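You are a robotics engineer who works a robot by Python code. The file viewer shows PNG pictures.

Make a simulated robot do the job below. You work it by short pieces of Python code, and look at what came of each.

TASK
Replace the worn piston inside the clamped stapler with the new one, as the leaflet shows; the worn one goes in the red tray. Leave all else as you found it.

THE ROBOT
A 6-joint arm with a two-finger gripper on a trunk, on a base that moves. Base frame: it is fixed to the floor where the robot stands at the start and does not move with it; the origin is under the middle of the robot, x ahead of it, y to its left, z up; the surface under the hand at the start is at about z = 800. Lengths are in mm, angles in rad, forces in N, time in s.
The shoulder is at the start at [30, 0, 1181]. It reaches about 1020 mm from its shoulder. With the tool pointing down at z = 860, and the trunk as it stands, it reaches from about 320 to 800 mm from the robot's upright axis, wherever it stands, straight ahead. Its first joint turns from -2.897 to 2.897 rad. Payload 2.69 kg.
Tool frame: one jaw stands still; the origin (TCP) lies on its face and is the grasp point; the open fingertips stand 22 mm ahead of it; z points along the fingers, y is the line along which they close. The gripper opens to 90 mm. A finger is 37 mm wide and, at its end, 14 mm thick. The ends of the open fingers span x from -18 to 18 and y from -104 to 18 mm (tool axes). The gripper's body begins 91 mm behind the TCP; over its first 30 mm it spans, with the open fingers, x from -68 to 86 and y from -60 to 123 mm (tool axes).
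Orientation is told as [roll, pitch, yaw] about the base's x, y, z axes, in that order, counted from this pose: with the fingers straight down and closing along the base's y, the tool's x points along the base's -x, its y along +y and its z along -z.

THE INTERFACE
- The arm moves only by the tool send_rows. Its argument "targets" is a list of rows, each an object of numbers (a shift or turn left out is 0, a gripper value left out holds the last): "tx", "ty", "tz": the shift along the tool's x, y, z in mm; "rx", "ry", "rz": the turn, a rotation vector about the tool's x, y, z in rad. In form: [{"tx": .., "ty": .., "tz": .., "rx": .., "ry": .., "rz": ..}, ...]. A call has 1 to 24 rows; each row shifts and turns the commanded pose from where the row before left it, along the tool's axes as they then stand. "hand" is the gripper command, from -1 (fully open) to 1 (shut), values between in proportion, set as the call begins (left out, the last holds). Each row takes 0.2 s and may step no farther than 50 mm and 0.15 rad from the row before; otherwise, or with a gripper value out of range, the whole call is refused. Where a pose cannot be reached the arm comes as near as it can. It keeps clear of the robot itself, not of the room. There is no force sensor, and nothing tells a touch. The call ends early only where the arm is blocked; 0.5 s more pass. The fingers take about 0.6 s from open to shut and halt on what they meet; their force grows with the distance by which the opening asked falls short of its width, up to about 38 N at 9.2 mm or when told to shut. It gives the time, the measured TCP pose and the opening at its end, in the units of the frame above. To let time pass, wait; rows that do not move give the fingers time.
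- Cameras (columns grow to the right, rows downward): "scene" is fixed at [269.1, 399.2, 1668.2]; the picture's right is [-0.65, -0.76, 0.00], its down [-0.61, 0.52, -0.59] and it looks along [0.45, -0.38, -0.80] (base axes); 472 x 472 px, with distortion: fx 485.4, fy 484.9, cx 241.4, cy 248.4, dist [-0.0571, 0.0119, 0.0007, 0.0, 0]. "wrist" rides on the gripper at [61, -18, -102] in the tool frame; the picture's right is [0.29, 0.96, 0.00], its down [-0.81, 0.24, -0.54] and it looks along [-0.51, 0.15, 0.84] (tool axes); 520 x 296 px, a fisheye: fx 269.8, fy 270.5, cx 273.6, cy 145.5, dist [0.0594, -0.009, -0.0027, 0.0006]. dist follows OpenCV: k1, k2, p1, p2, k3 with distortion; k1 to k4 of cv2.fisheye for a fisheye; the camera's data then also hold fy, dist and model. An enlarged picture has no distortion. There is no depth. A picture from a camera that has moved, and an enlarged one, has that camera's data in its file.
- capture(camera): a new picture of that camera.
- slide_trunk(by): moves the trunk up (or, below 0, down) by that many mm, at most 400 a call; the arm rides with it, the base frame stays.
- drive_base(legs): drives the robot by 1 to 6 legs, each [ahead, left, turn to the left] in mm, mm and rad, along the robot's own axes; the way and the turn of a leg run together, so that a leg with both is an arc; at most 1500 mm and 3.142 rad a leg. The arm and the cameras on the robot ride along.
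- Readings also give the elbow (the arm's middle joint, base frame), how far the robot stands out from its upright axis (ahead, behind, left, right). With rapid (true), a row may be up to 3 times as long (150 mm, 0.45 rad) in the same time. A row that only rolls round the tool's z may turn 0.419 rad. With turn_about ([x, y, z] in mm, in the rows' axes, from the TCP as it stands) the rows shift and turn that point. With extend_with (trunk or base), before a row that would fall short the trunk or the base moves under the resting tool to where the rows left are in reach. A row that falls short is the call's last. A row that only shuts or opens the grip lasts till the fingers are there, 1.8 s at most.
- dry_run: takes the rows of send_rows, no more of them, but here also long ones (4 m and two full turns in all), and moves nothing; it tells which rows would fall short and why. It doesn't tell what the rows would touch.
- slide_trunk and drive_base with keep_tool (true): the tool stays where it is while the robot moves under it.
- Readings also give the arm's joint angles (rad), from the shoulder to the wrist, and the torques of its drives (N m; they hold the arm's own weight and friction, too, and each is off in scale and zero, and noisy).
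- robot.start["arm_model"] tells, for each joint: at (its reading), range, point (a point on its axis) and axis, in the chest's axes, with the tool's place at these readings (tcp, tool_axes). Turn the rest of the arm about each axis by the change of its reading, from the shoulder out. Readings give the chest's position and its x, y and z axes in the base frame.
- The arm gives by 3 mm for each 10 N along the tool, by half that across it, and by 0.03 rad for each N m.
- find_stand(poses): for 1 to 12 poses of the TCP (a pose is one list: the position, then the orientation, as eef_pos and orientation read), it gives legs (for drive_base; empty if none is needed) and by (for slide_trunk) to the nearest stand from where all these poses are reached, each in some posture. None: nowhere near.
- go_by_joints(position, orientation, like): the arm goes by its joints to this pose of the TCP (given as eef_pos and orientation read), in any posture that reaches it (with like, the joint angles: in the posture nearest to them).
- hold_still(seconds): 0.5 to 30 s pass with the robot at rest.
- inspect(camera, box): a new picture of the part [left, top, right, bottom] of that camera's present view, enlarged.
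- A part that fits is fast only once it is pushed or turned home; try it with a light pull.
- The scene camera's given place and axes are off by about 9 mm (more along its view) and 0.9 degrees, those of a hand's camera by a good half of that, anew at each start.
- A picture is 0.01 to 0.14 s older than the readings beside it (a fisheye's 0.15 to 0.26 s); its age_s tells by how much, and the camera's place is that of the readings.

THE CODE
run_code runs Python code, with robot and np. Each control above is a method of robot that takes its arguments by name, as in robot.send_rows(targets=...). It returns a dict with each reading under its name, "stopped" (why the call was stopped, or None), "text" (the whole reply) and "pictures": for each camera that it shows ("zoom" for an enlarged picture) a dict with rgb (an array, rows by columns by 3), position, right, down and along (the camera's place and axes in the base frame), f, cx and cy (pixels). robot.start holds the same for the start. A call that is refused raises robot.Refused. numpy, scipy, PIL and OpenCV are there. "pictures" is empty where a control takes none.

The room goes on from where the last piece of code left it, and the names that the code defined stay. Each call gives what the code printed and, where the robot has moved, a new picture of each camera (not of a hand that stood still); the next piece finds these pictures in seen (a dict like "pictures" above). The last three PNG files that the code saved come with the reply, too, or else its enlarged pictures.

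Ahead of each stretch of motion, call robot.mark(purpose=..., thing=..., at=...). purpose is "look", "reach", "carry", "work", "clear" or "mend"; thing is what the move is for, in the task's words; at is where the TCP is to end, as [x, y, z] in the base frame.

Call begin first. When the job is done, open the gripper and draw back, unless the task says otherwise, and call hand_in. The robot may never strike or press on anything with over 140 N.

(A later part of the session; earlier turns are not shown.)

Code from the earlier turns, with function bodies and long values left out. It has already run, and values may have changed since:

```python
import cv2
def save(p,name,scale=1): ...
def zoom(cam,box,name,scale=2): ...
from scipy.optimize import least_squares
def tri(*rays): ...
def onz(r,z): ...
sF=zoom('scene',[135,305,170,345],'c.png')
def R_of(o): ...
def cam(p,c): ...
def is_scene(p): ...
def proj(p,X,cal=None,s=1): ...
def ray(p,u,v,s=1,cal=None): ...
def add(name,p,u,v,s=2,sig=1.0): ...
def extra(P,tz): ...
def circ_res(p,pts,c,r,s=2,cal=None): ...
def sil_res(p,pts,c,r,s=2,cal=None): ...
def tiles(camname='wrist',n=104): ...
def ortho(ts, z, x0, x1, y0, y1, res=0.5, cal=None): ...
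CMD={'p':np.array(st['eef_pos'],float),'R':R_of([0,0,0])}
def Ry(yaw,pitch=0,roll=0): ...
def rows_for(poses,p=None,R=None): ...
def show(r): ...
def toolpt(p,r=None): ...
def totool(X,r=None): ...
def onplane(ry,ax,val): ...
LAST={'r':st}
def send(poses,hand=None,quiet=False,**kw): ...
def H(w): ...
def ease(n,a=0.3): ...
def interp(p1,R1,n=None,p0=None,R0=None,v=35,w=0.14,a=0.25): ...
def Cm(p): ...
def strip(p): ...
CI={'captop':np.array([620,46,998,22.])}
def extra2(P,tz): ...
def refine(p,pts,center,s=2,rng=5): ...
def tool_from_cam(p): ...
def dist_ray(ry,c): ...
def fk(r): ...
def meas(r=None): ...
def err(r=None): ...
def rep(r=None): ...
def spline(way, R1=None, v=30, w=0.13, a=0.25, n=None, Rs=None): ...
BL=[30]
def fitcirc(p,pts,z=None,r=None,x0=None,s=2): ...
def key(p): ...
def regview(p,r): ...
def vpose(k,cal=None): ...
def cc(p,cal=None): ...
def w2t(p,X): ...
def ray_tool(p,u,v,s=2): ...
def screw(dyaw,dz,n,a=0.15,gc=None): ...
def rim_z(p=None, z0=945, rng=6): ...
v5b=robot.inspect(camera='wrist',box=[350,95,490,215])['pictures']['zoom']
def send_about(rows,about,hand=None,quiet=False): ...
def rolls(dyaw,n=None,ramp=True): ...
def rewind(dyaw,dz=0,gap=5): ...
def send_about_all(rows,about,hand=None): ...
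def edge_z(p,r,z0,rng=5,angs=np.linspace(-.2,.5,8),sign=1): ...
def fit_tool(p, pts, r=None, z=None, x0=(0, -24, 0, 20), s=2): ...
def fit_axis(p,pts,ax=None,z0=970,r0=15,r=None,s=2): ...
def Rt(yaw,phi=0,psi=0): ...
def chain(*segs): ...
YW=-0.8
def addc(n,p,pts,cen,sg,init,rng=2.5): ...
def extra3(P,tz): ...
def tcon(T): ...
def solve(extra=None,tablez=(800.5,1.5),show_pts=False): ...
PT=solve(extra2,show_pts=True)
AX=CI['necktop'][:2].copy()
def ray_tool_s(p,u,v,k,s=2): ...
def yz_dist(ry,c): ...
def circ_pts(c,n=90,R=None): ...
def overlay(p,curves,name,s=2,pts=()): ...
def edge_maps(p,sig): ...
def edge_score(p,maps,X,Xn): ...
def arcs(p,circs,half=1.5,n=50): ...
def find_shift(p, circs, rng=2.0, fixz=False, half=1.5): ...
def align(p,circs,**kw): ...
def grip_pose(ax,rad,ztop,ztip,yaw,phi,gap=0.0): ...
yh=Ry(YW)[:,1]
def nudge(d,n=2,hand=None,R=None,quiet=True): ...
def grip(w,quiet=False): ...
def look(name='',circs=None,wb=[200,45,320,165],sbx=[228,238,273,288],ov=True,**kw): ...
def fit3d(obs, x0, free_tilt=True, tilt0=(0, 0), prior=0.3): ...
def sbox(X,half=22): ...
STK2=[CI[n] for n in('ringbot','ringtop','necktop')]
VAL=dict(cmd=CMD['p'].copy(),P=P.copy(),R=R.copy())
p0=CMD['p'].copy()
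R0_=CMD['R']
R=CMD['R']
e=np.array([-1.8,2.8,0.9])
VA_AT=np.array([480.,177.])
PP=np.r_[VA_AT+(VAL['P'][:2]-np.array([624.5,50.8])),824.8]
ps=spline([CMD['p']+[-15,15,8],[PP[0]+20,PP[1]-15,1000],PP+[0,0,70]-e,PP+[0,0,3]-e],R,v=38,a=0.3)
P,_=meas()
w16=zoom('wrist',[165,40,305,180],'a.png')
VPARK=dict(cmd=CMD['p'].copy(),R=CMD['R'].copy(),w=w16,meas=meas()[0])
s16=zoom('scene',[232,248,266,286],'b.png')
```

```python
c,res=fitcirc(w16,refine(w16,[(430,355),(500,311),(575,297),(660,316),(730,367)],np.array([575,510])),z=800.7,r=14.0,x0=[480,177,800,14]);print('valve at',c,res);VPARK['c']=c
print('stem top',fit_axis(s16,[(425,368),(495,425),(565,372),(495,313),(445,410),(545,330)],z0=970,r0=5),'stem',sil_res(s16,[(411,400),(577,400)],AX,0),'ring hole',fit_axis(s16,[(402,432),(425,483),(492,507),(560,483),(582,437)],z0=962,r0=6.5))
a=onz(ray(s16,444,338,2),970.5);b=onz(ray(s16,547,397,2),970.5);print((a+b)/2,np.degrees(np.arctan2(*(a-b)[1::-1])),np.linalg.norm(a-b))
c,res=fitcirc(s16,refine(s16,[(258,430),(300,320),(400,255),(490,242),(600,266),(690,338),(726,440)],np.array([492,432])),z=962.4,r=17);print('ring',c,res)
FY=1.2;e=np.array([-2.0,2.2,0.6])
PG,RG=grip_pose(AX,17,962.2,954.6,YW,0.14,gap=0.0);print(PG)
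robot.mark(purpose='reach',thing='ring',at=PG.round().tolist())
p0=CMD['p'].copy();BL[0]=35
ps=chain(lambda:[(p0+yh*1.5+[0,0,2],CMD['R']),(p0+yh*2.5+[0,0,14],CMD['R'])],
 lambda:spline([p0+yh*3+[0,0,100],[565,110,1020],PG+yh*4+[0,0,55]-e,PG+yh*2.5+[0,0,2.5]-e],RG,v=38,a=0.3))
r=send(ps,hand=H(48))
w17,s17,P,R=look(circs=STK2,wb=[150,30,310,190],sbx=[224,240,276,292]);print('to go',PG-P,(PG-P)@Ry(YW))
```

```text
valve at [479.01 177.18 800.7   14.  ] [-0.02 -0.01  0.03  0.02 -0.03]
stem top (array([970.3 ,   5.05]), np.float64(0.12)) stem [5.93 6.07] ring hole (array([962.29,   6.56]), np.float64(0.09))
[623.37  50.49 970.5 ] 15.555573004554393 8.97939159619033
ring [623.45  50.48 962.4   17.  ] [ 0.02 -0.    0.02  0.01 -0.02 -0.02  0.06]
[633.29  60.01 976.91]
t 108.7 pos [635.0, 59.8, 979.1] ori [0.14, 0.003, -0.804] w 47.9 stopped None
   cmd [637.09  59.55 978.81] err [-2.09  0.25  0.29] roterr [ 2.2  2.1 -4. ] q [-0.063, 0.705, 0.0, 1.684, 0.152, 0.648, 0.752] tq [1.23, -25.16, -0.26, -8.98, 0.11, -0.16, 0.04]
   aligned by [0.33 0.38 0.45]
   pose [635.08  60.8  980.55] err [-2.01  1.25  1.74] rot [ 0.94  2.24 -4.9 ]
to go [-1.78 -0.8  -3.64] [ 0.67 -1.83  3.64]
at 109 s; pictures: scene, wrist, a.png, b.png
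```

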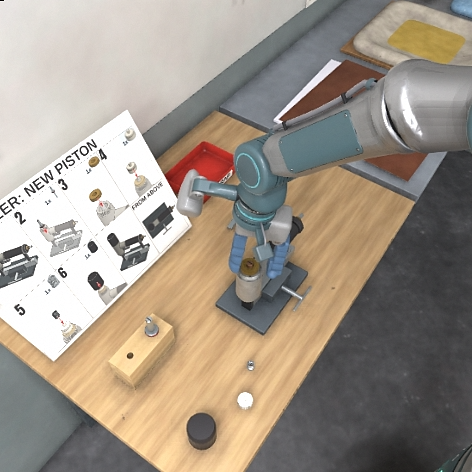

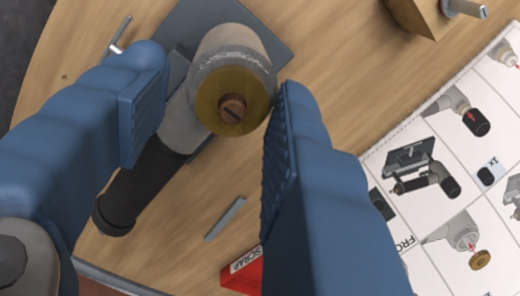

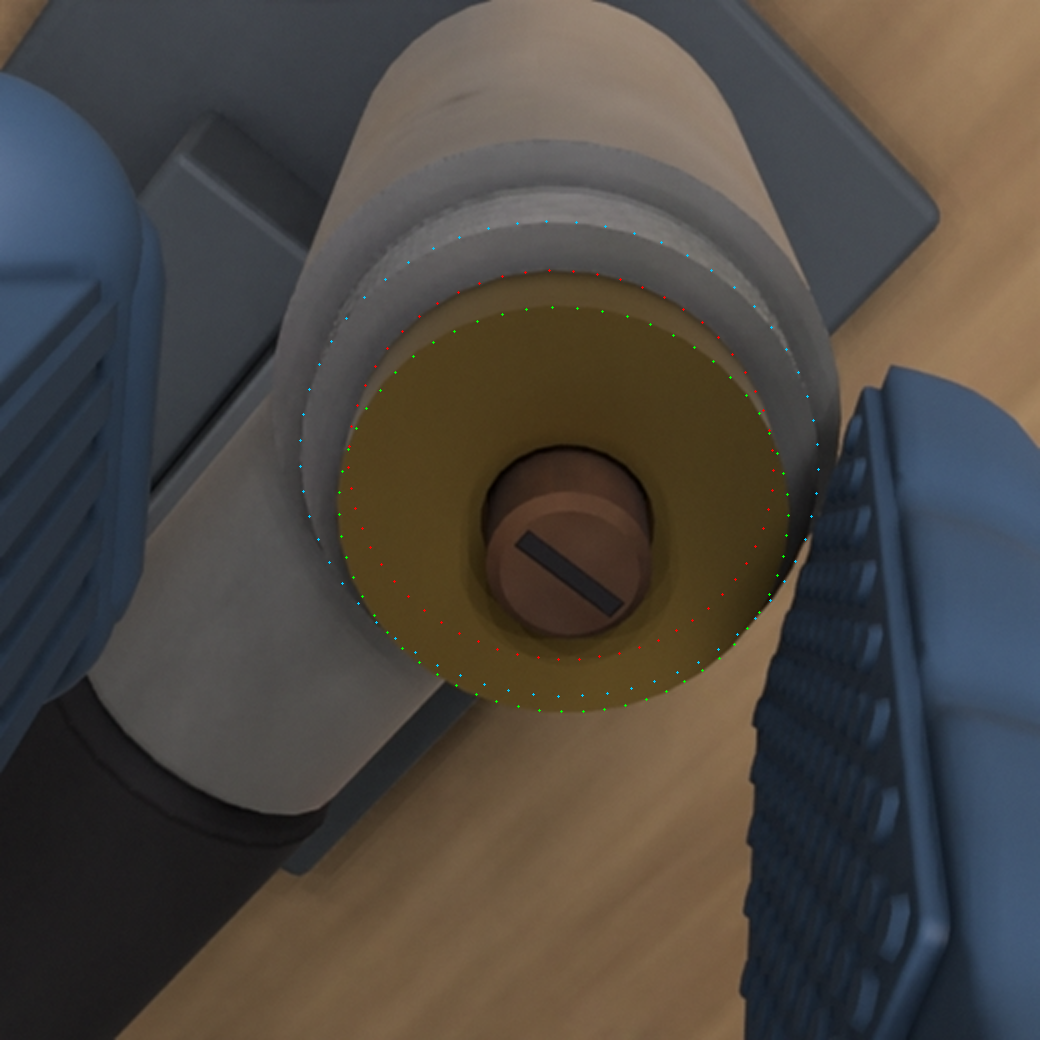

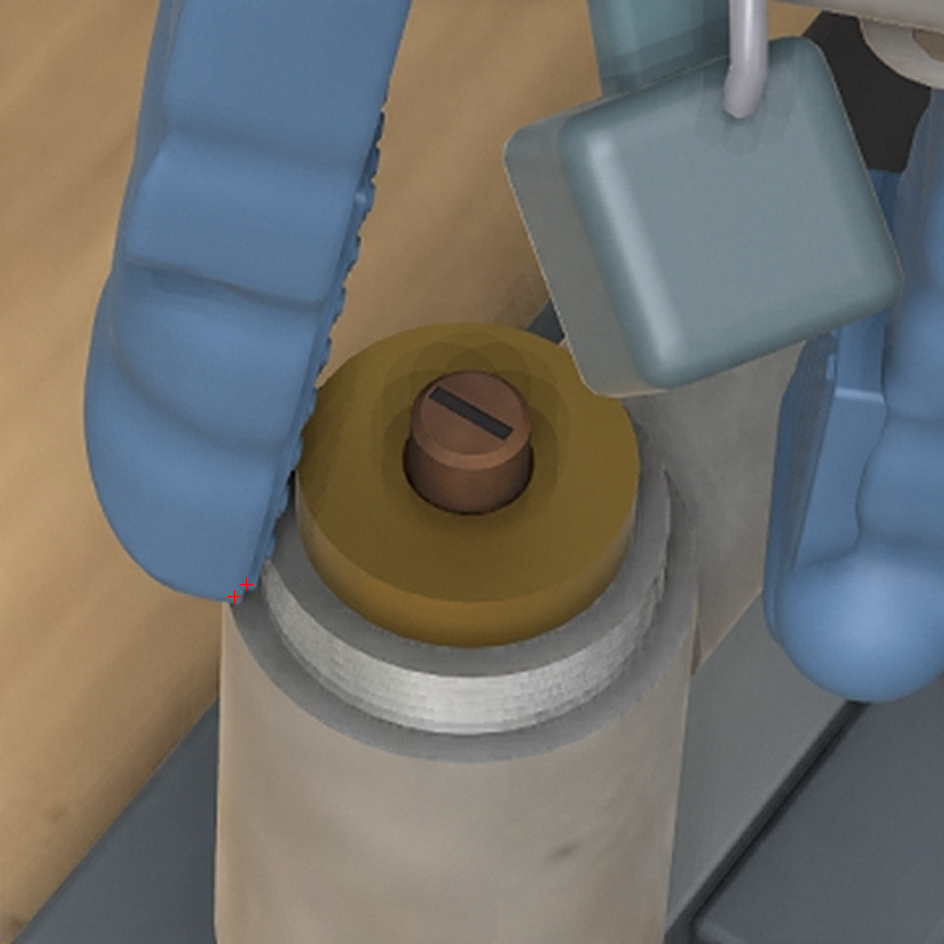

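```python
r=robot.hold_still(seconds=0.5);LAST['r']=r;show(r)
w18,s18,P,R=look(circs=STK2,wb=[150,30,310,190],sbx=[224,240,276,292]);print('to go',PG-P,(PG-P)@Ry(YW))
def shift_between(a,b,box):
    x0,y0,x1,y1=box;A=cv2.cvtColor(a['rgb'],cv2.COLOR_RGB2GRAY).astype(np.float32);B=cv2.cvtColor(b['rgb'],cv2.COLOR_RGB2GRAY).astype(np.float32)
    m=cv2.matchTemplate(B,A[y0:y1,x0:x1],cv2.TM_CCOEFF_NORMED);j,i=np.unravel_index(m.argmax(),m.shape)
    q=lambda l,c,r_:0.5*(l-r_)/(l-2*c+r_)
    return np.array([i+q(*m[j,i-1:i+2])-x0,j+q(*m[j-1:j+2,i])-y0]),m.max()
print(shift_between(w17,w18,(220,200,350,330)),shift_between(s17,s18,(40,200,140,310)))
```

```text
t 109.2 pos [634.9, 60.0, 979.1] ori [0.14, 0.003, -0.804] w 47.9 stopped None
   cmd [637.09  59.55 978.81] err [-2.19  0.45  0.29] roterr [ 2.2  2.1 -4. ] q [-0.065, 0.705, 0.0, 1.684, 0.152, 0.648, 0.752] tq [1.43, -25.82, -0.09, -9.33, 0.02, -0.09, 0.08]
   aligned by [-0.07  0.18 -0.52]
   pose [634.63  60.84 979.53] err [-2.46  1.29  0.72] rot [ 0.93  2.22 -5.06]
to go [-1.33 -0.83 -2.62] [ 0.33 -1.54  2.62]
(array([1.48, 5.91]), np.float32(0.98160505)) (array([-0.17,  1.06]), np.float32(0.9873563))
at 109 s; pictures: scene, wrist, a.png, b.png
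```

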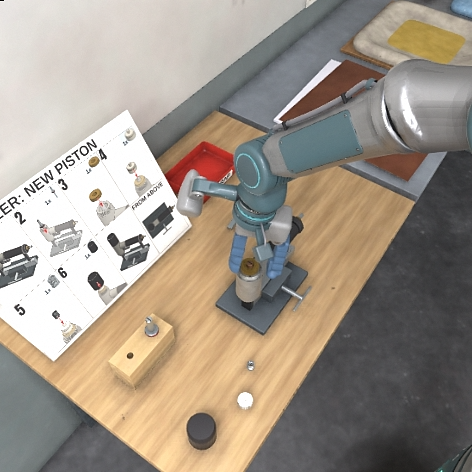

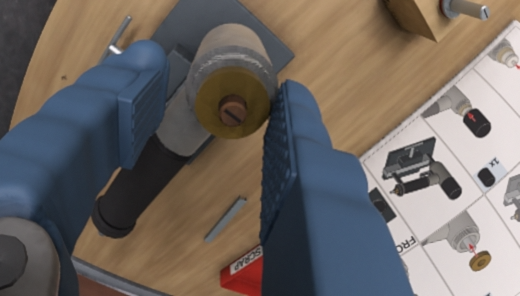

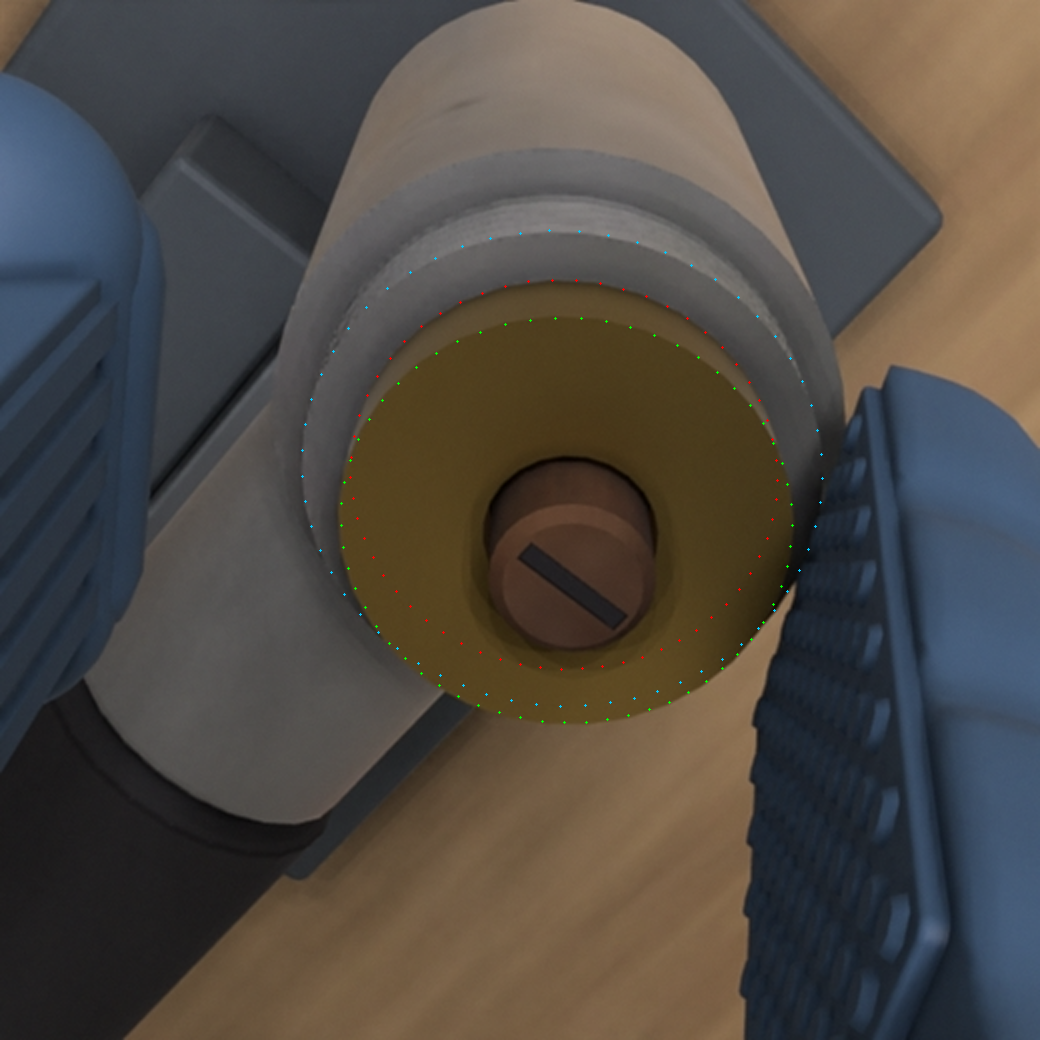

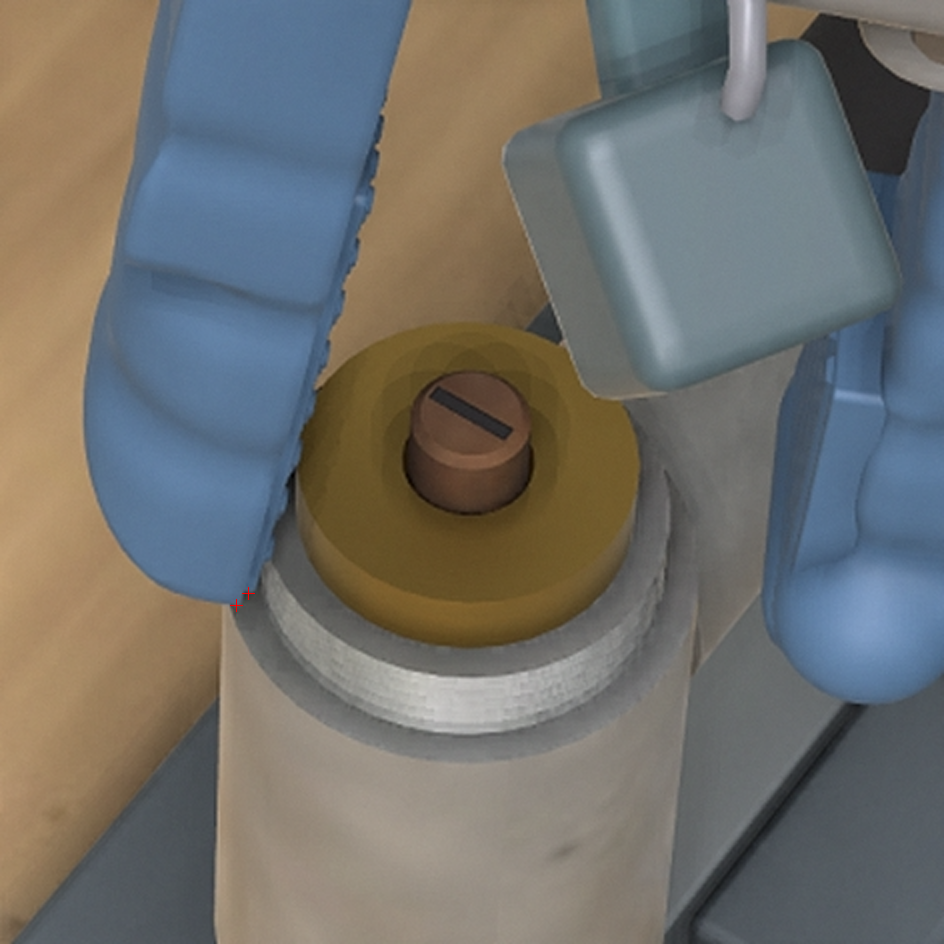

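```python
def still(ps,n=2): return ps+[ps[-1]]*n
def nudge(d,n=2,hand=None,R=None,quiet=True,k=1):
    p0=CMD['p'].copy();R=CMD['R'] if R is None else R
    return send(still([(p0+np.asarray(d,float)*(i+1)/n,R) for i in range(n)],k),hand=hand,quiet=quiet)
def grip(w,quiet=False): return send([(CMD['p'].copy(),CMD['R'].copy())]*2,hand=H(w),quiet=quiet)
r=nudge(PG-P-[0,0,0.3],2)
w19,s19,P,R=look(circs=STK2,wb=[150,30,310,190],sbx=[224,240,276,292]);print('to go',PG-P,(PG-P)@Ry(YW))
if np.abs(PG-P).max()<0.9:
    r=grip(30);w19,s19,P,R=look(circs=[CI['necktop'],CI['bodytop']],wb=[150,30,310,190],sbx=[224,240,276,292],rng=1)
```

```text
aligned by [ 1.35  0.44 -0.54]
   pose [634.06  60.57 975.98] err [-1.7   1.85  0.09] rot [ 0.33  1.21 -6.4 ]
to go [-0.76 -0.56  0.93] [ 0.13 -0.94 -0.93]
at 110 s; pictures: scene, wrist, a.png, b.png
```

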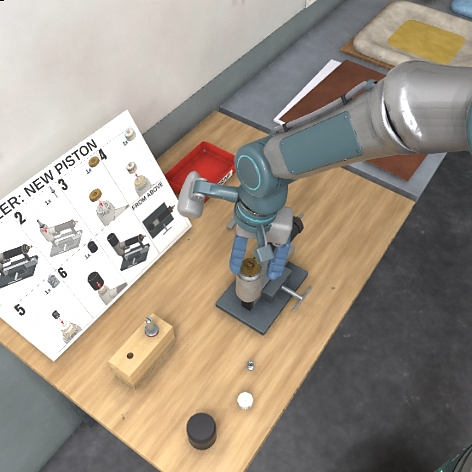

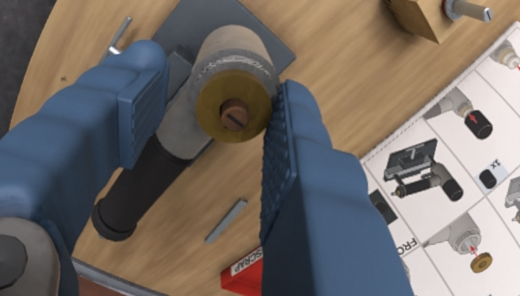

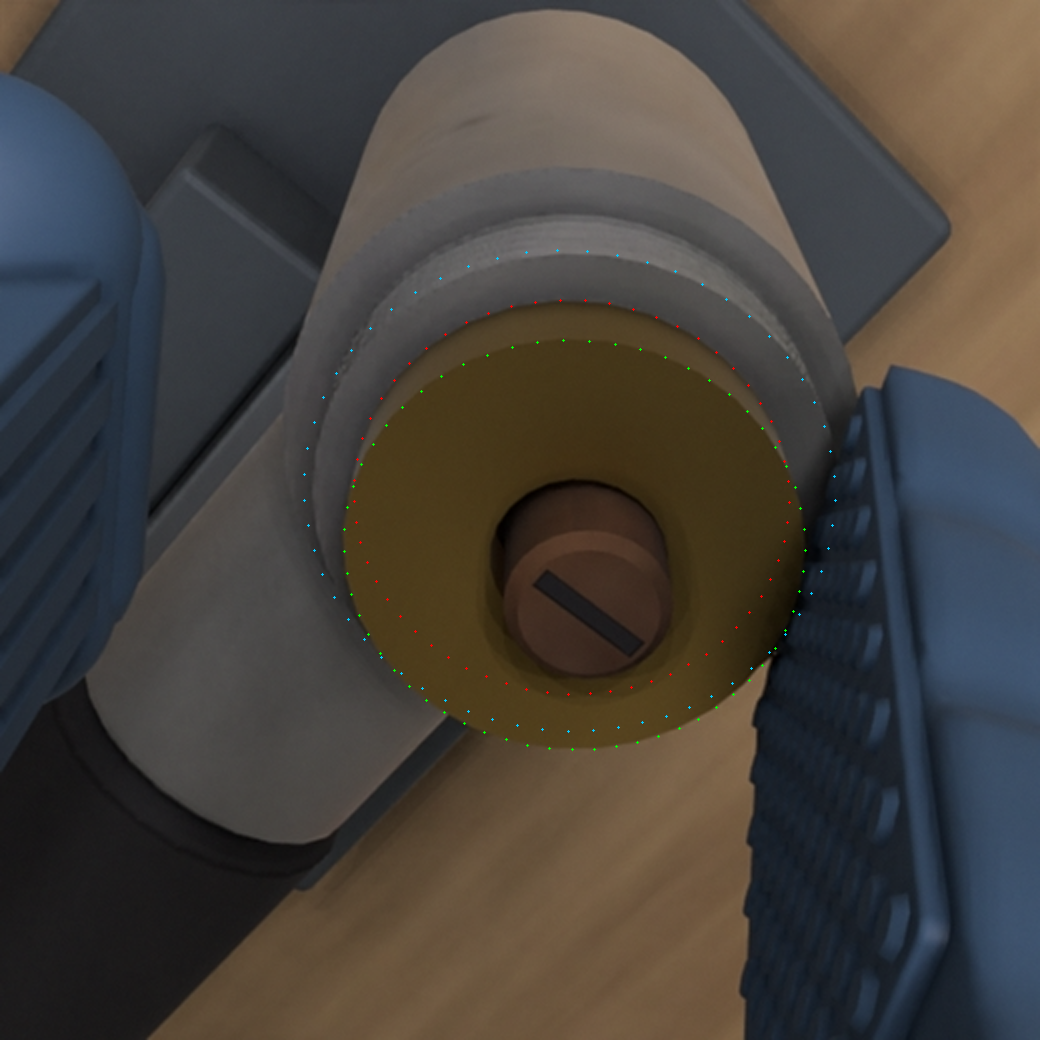

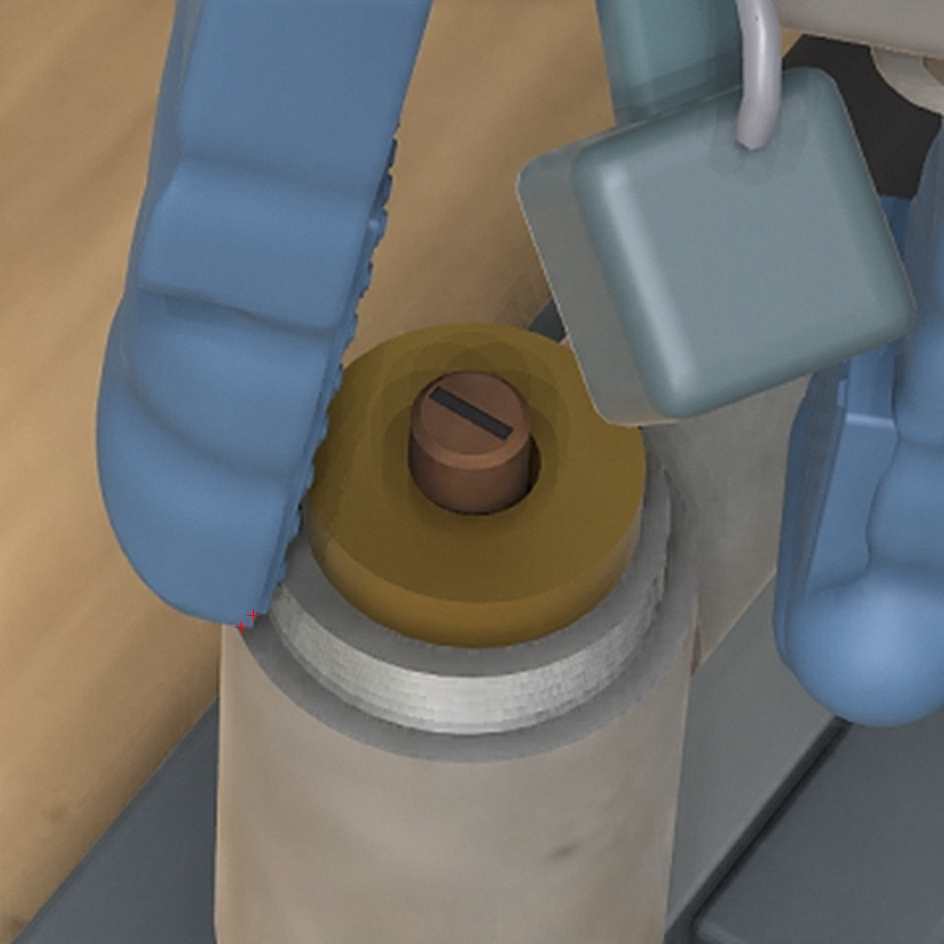

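```python
FY=0.5
BODY=[CI['necktop'],CI['bodytop']]
r=grip(30)
w19,s19,P,R=look(circs=BODY,wb=[150,30,310,190],sbx=[224,240,276,292],rng=1.5)
RING=dict(cmd=CMD['p'].copy(),P=P.copy(),R=R.copy())
```

```text
t 111.1 pos [632.6, 59.0, 976.9] ori [0.138, 0.003, -0.804] w 32.5 stopped None
   cmd [635.75  58.72 975.89] err [-3.15  0.28  1.01] roterr [ 0.8  3.5 -4. ] q [-0.063, 0.709, 0.0, 1.689, 0.15, 0.642, 0.754] tq [0.93, -24.57, 0.09, -9.22, 0.1, -0.07, 0.1]
   aligned by [-0.02  0.77 -0.35]
   pose [632.65  60.23 976.94] err [-3.1   1.51  1.05] rot [-0.85  3.46 -6.01]
at 111 s; pictures: scene, wrist, a.png, b.png
```

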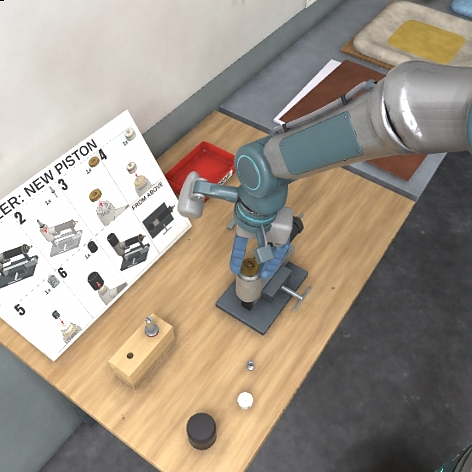

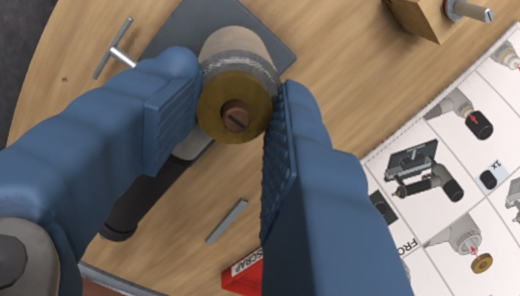

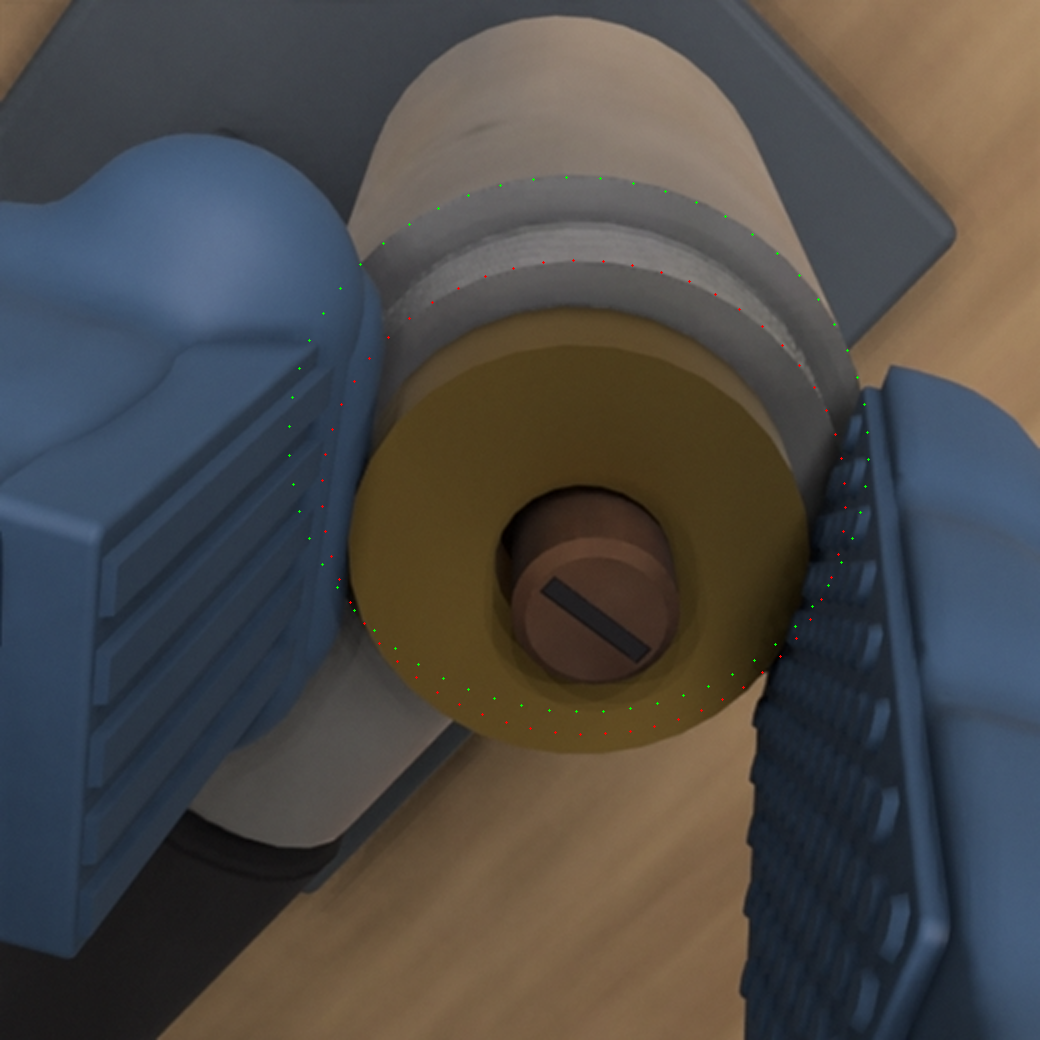

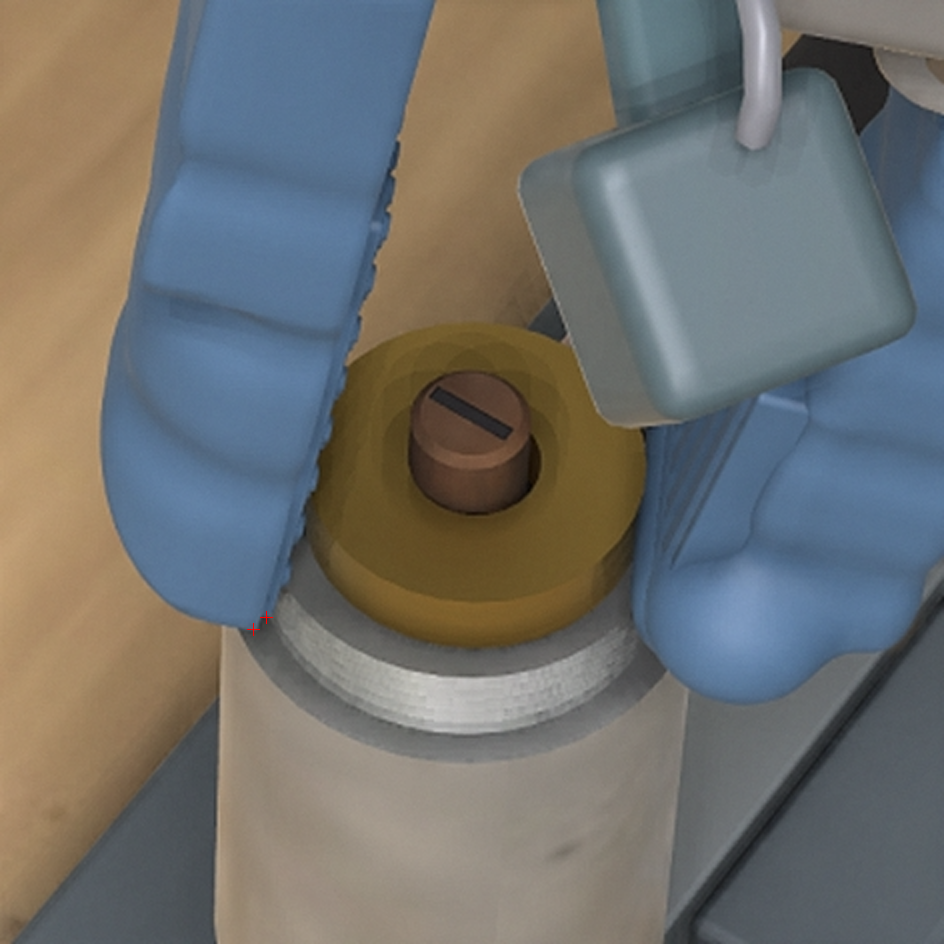

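```python
robot.mark(purpose='carry',thing='ring',at=[486,279,876])
p0=CMD['p'].copy()+yh*0.7+[0.3,-0.3,0];R0_=CMD['R']
r=send(still([(p0+[0,0,z],R0_) for z in (1,3.5,7,12,17,22,27)],1))
w20,s20,P,R=look(circs=BODY,wb=[150,20,310,180],sbx=[224,234,276,288],rng=2)
```

```text
t 112.9 pos [633.7, 61.1, 1003.3] ori [0.14, 0.003, -0.804] w 32.5 stopped None
   cmd [ 636.56   58.91 1002.89] err [-2.86  2.19  0.41] roterr [ 2.2  2.1 -4. ] q [-0.066, 0.668, 0.0, 1.676, 0.143, 0.693, 0.766] tq [1.44, -24.81, -0.02, -9.62, 0.08, -0.14, 0.02]
   aligned by [ 2.07 -0.79  0.74]
   pose [ 636.39   60.7  1004.33] err [-0.16  1.79  1.45] rot [ 0.2   0.84 -5.15]
at 113 s; pictures: scene, wrist, a.png, b.png
```

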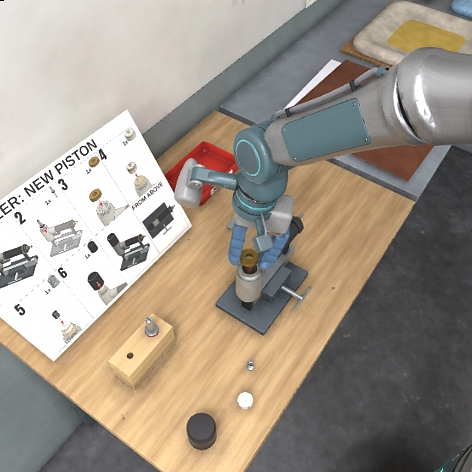

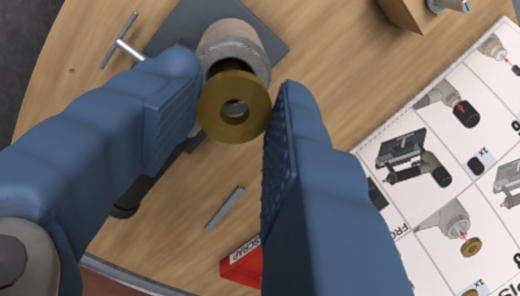

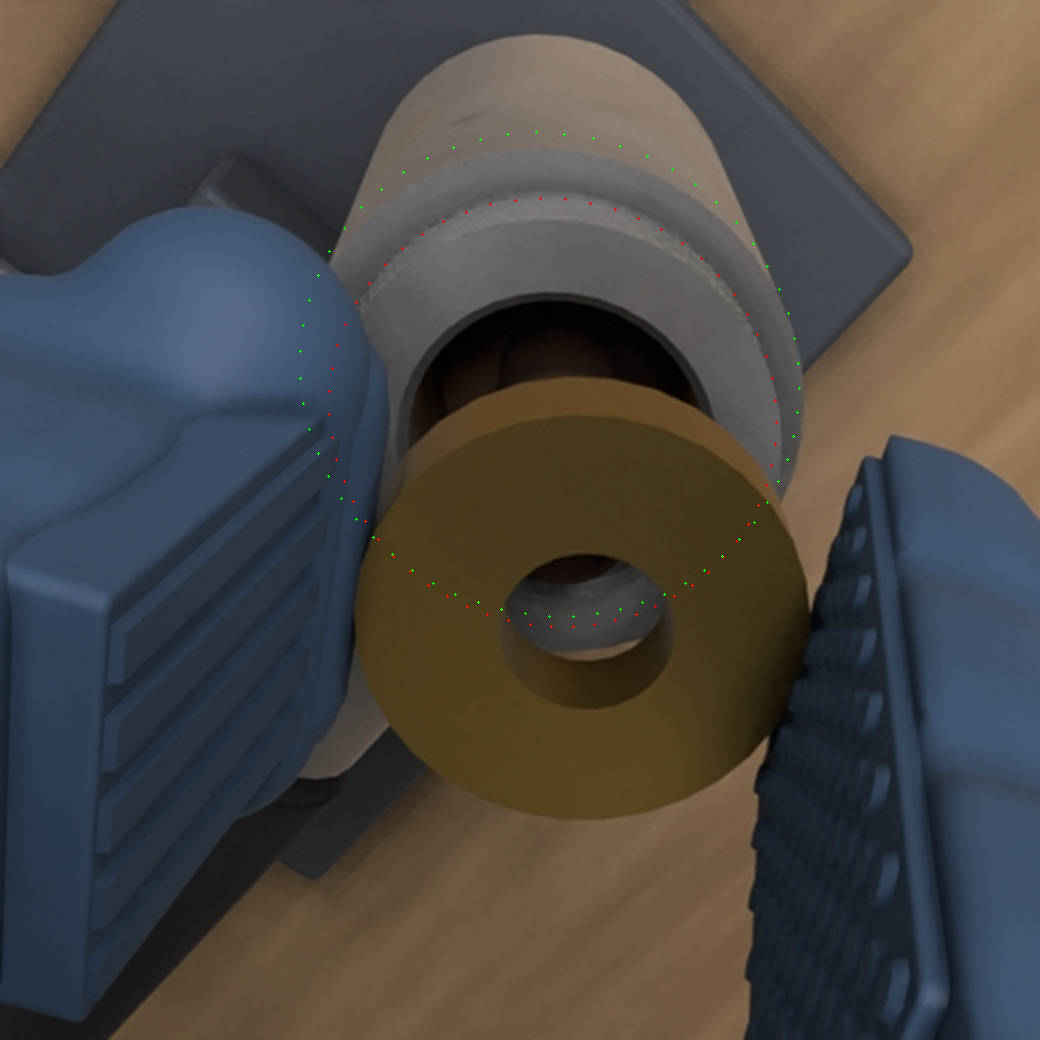

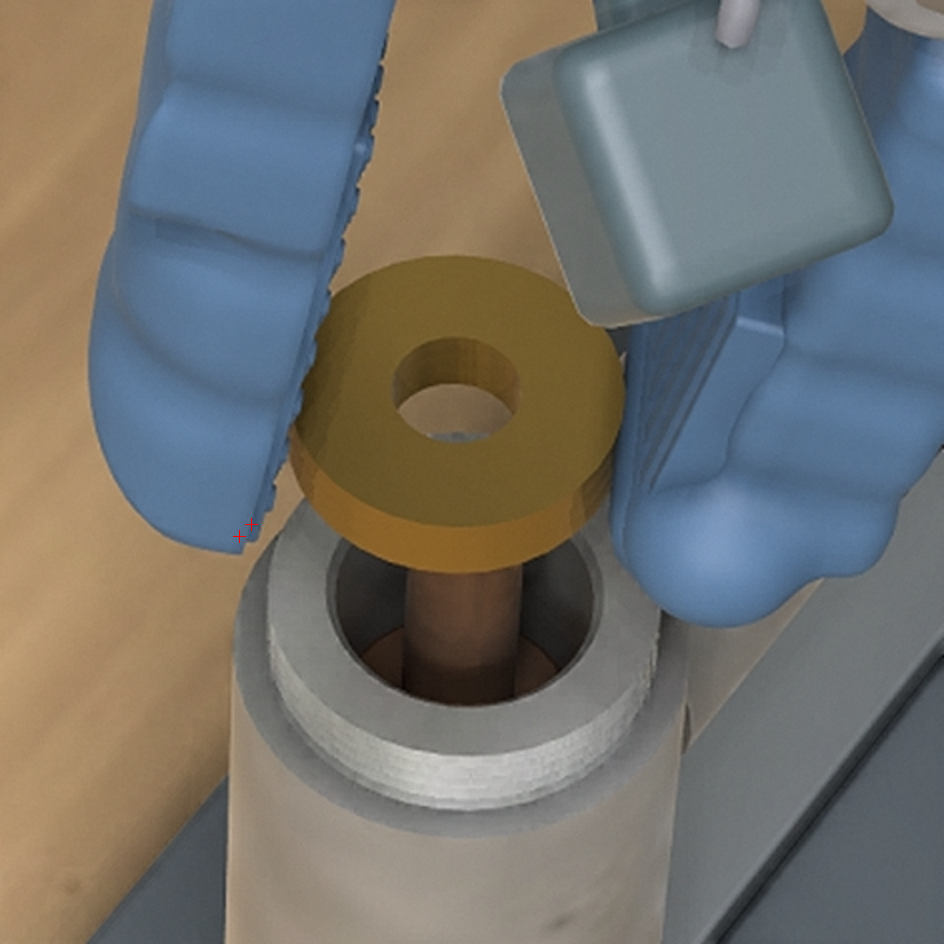

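```python
sc=zoom('scene',[180,405,225,455],'c.png')
d=find_shift(sc,[[481.5,274.2,853.5,22.3,1]],rng=3,fixz=True);CAPAT=np.array([481.5,274.2])+d[:2];print('cap at',CAPAT)
overlay(sc,[circ_pts([*CAPAT,853.5,22.3]),circ_pts([*CAPAT,800.7,25.45])],'c.png')
R=CMD['R'];e=np.array([-2.0,2.8,0.6])
RI_AT=CAPAT-yh[:2]*6
PP=np.r_[RI_AT+(RING['P'][:2]-(AX-0.55*yh[:2])),876.3];print(PP)
BL[0]=40
ps=spline([CMD['p']+[-12,16,8],[PP[0]+20,PP[1]-30,1000],PP+[0,0,60]-e,PP+[0,0,3]-e],R,v=38,a=0.3)
r=send(still(ps,1));rep()
w21=zoom('wrist',[150,30,310,190],'a.png');s21=zoom('scene',[232,245,268,288],'b.png')
```

```text
cap at [479.7  274.87]
[484.99 280.84 876.3 ]
t 116.5 pos [485.3, 281.4, 880.1] ori [0.14, 0.003, -0.805] w 32.5 stopped None
   cmd [486.99 278.04 878.7 ] err [-1.69  3.36  1.4 ] roterr [ 2.2  2.1 -5. ] q [-0.539, 0.773, 0.0, 1.95, 0.115, 0.283, 1.236] tq [1.33, -24.68, -0.07, -6.91, -0.09, -0.14, 0.1]
   meas [485.84 281.51 880.68] err [-1.14  3.46  1.98] rot mrad [ 0.19  2.09 -6.86]  axis in tool [-262.04  -59.83   -8.77]
at 116 s; pictures: scene, wrist, c.png, a.png, b.png
```

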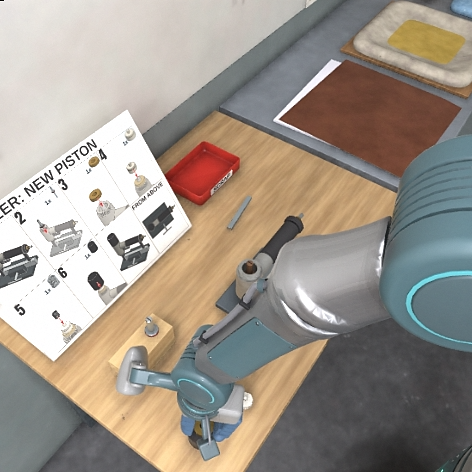

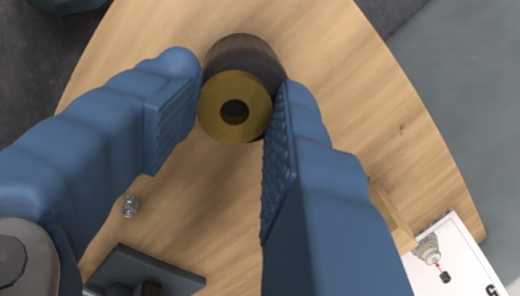

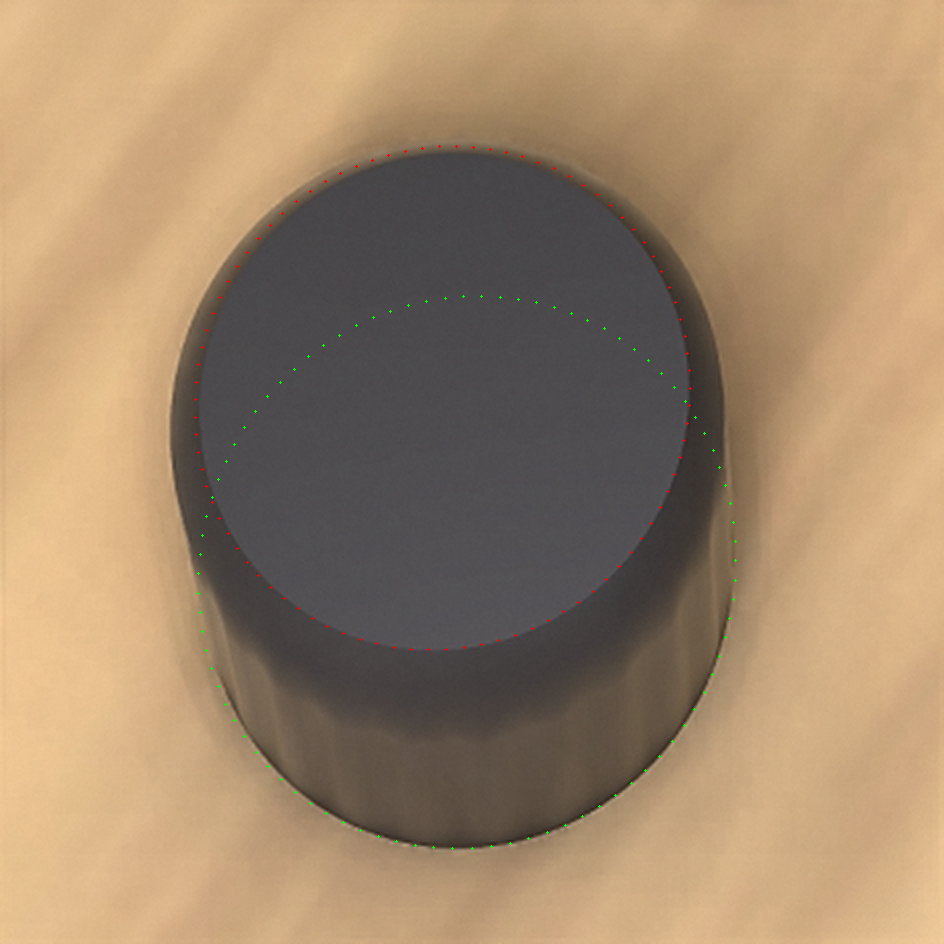

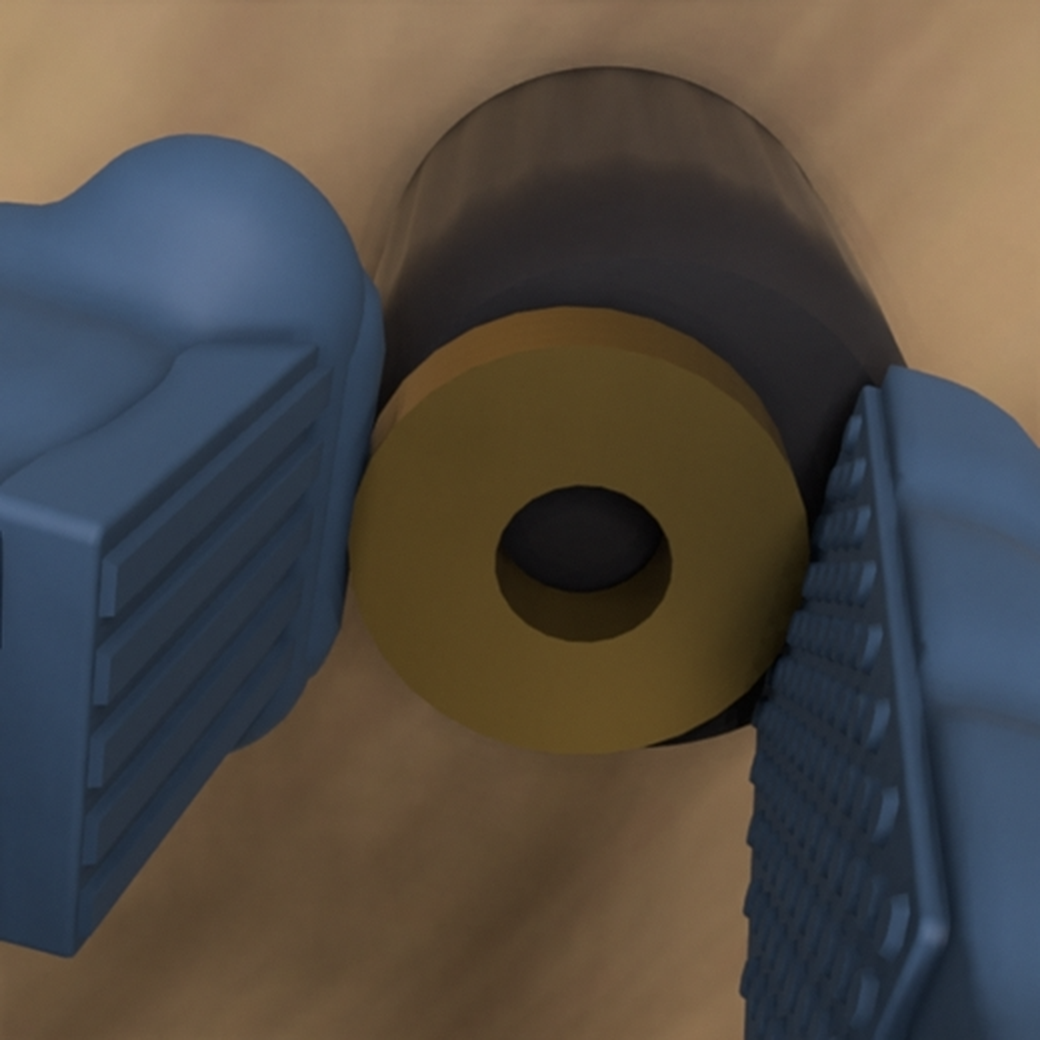

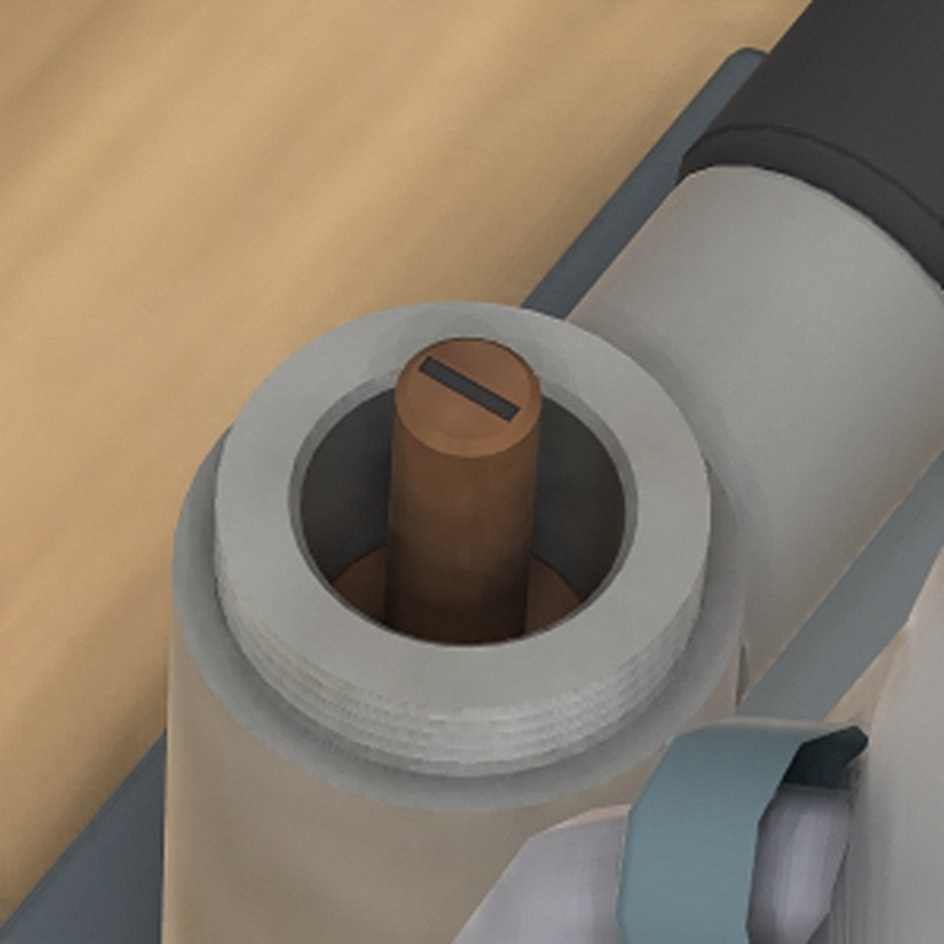

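```python
r=nudge([0,0,-4.6],3);rep()
robot.mark(purpose='clear',thing='ring',at=[487,283,910])
r=grip(46);rep()
w22=zoom('wrist',[150,30,310,190],'a.png');cc(w22)
RPARK=dict(cmd=CMD['p'].copy(),R=CMD['R'].copy(),w=w22,meas=meas()[0])
d=find_shift(w22,[[*RI_AT,861.8,17,1],[*RI_AT,861.8,6.55,1]],rng=3);RPARK['c']=np.r_[RI_AT,861.8]+d;print('ring at',RPARK['c'])
overlay(w22,[circ_pts([*RPARK['c'],17]),circ_pts([*RPARK['c'],6.55]),circ_pts([*CAPAT,800.7,25.45])],'a.png')
print('bore chamfer',fit_axis(s21,[(289,500),(330,410),(470,646),(637,510),(590,410),(350,610),(580,612)],ax=AX,z0=954,r0=14))
print('bore',fit_axis(s21,[(301,505),(335,425),(390,388),(560,395),(626,510)],ax=AX,z0=953,r0=13))
print('head',fit_axis(s21,[(335,580),(360,560),(385,548),(540,555),(578,592)],ax=AX,z0=932,r0=12.5))
print('top',fit_axis(s21,[(407,390),(468,443),(530,392),(468,339)],ax=AX,z0=970,r0=5))
def f(x):
    return np.r_[sil_res(sF,[(320,400),(360,570),(470,360),(515,530)],x[:2],x[2]),circ_res(sF,[(283,600),(330,695),(440,725),(560,680),(612,570),(560,455)],np.r_[x[:2],x[3]],x[4]),
      sil_res(v5b,[(410,622),(490,720),(465,570),(560,670)],x[:2],x[2]),circ_res(v5b,[(335,575),(380,621),(490,545),(430,500),(370,522)],np.r_[x[:2],x[3]],x[4])]
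s=least_squares(f,[673,242,6,872,12.5]);print('new piston',s.x,s.fun,PT['ptop'])
```

```text
meas [485.94 281.47 876.79] err [-1.04  3.42  2.69] rot mrad [ 0.66 -0.83 -5.93]  axis in tool [-261.89  -60.15   -8.52]
t 118.3 pos [486.3, 280.5, 875.5] ori [0.141, 0.0, -0.804] w 45.9 stopped None
   cmd [486.99 278.04 874.1 ] err [-0.69  2.46  1.4 ] roterr [ 0.7 -0.7 -4. ] q [-0.539, 0.782, 0.0, 1.95, 0.12, 0.272, 1.23] tq [1.95, -22.33, -0.01, -5.2, -0.12, 0.11, 0.07]
   meas [485.96 281.4  876.69] err [-1.03  3.35  2.59] rot mrad [ 0.83 -0.96 -5.78]  axis in tool [-261.82  -60.15   -8.54]
ring at [475.74 270.74 862.88]
bore chamfer (array([954.23,  14.4 ]), np.float64(0.07))
bore (array([954.07,  13.44]), np.float64(0.44))
head (array([931.84,  12.49]), np.float64(0.24))
top (array([970.15,   5.13]), np.float64(0.26))
new piston [673.2  242.04   5.98 872.01  13.02] [-0.18  0.35 -0.21 -0.08 -0.15  0.03 -0.24  0.07 -0.21  0.35  0.16 -0.23 -0.32  0.5  -0.1   0.03 -0.06  0.17  0.12] [673.06 242.01 911.29]
at 118 s; pictures: scene, wrist, a.png
```

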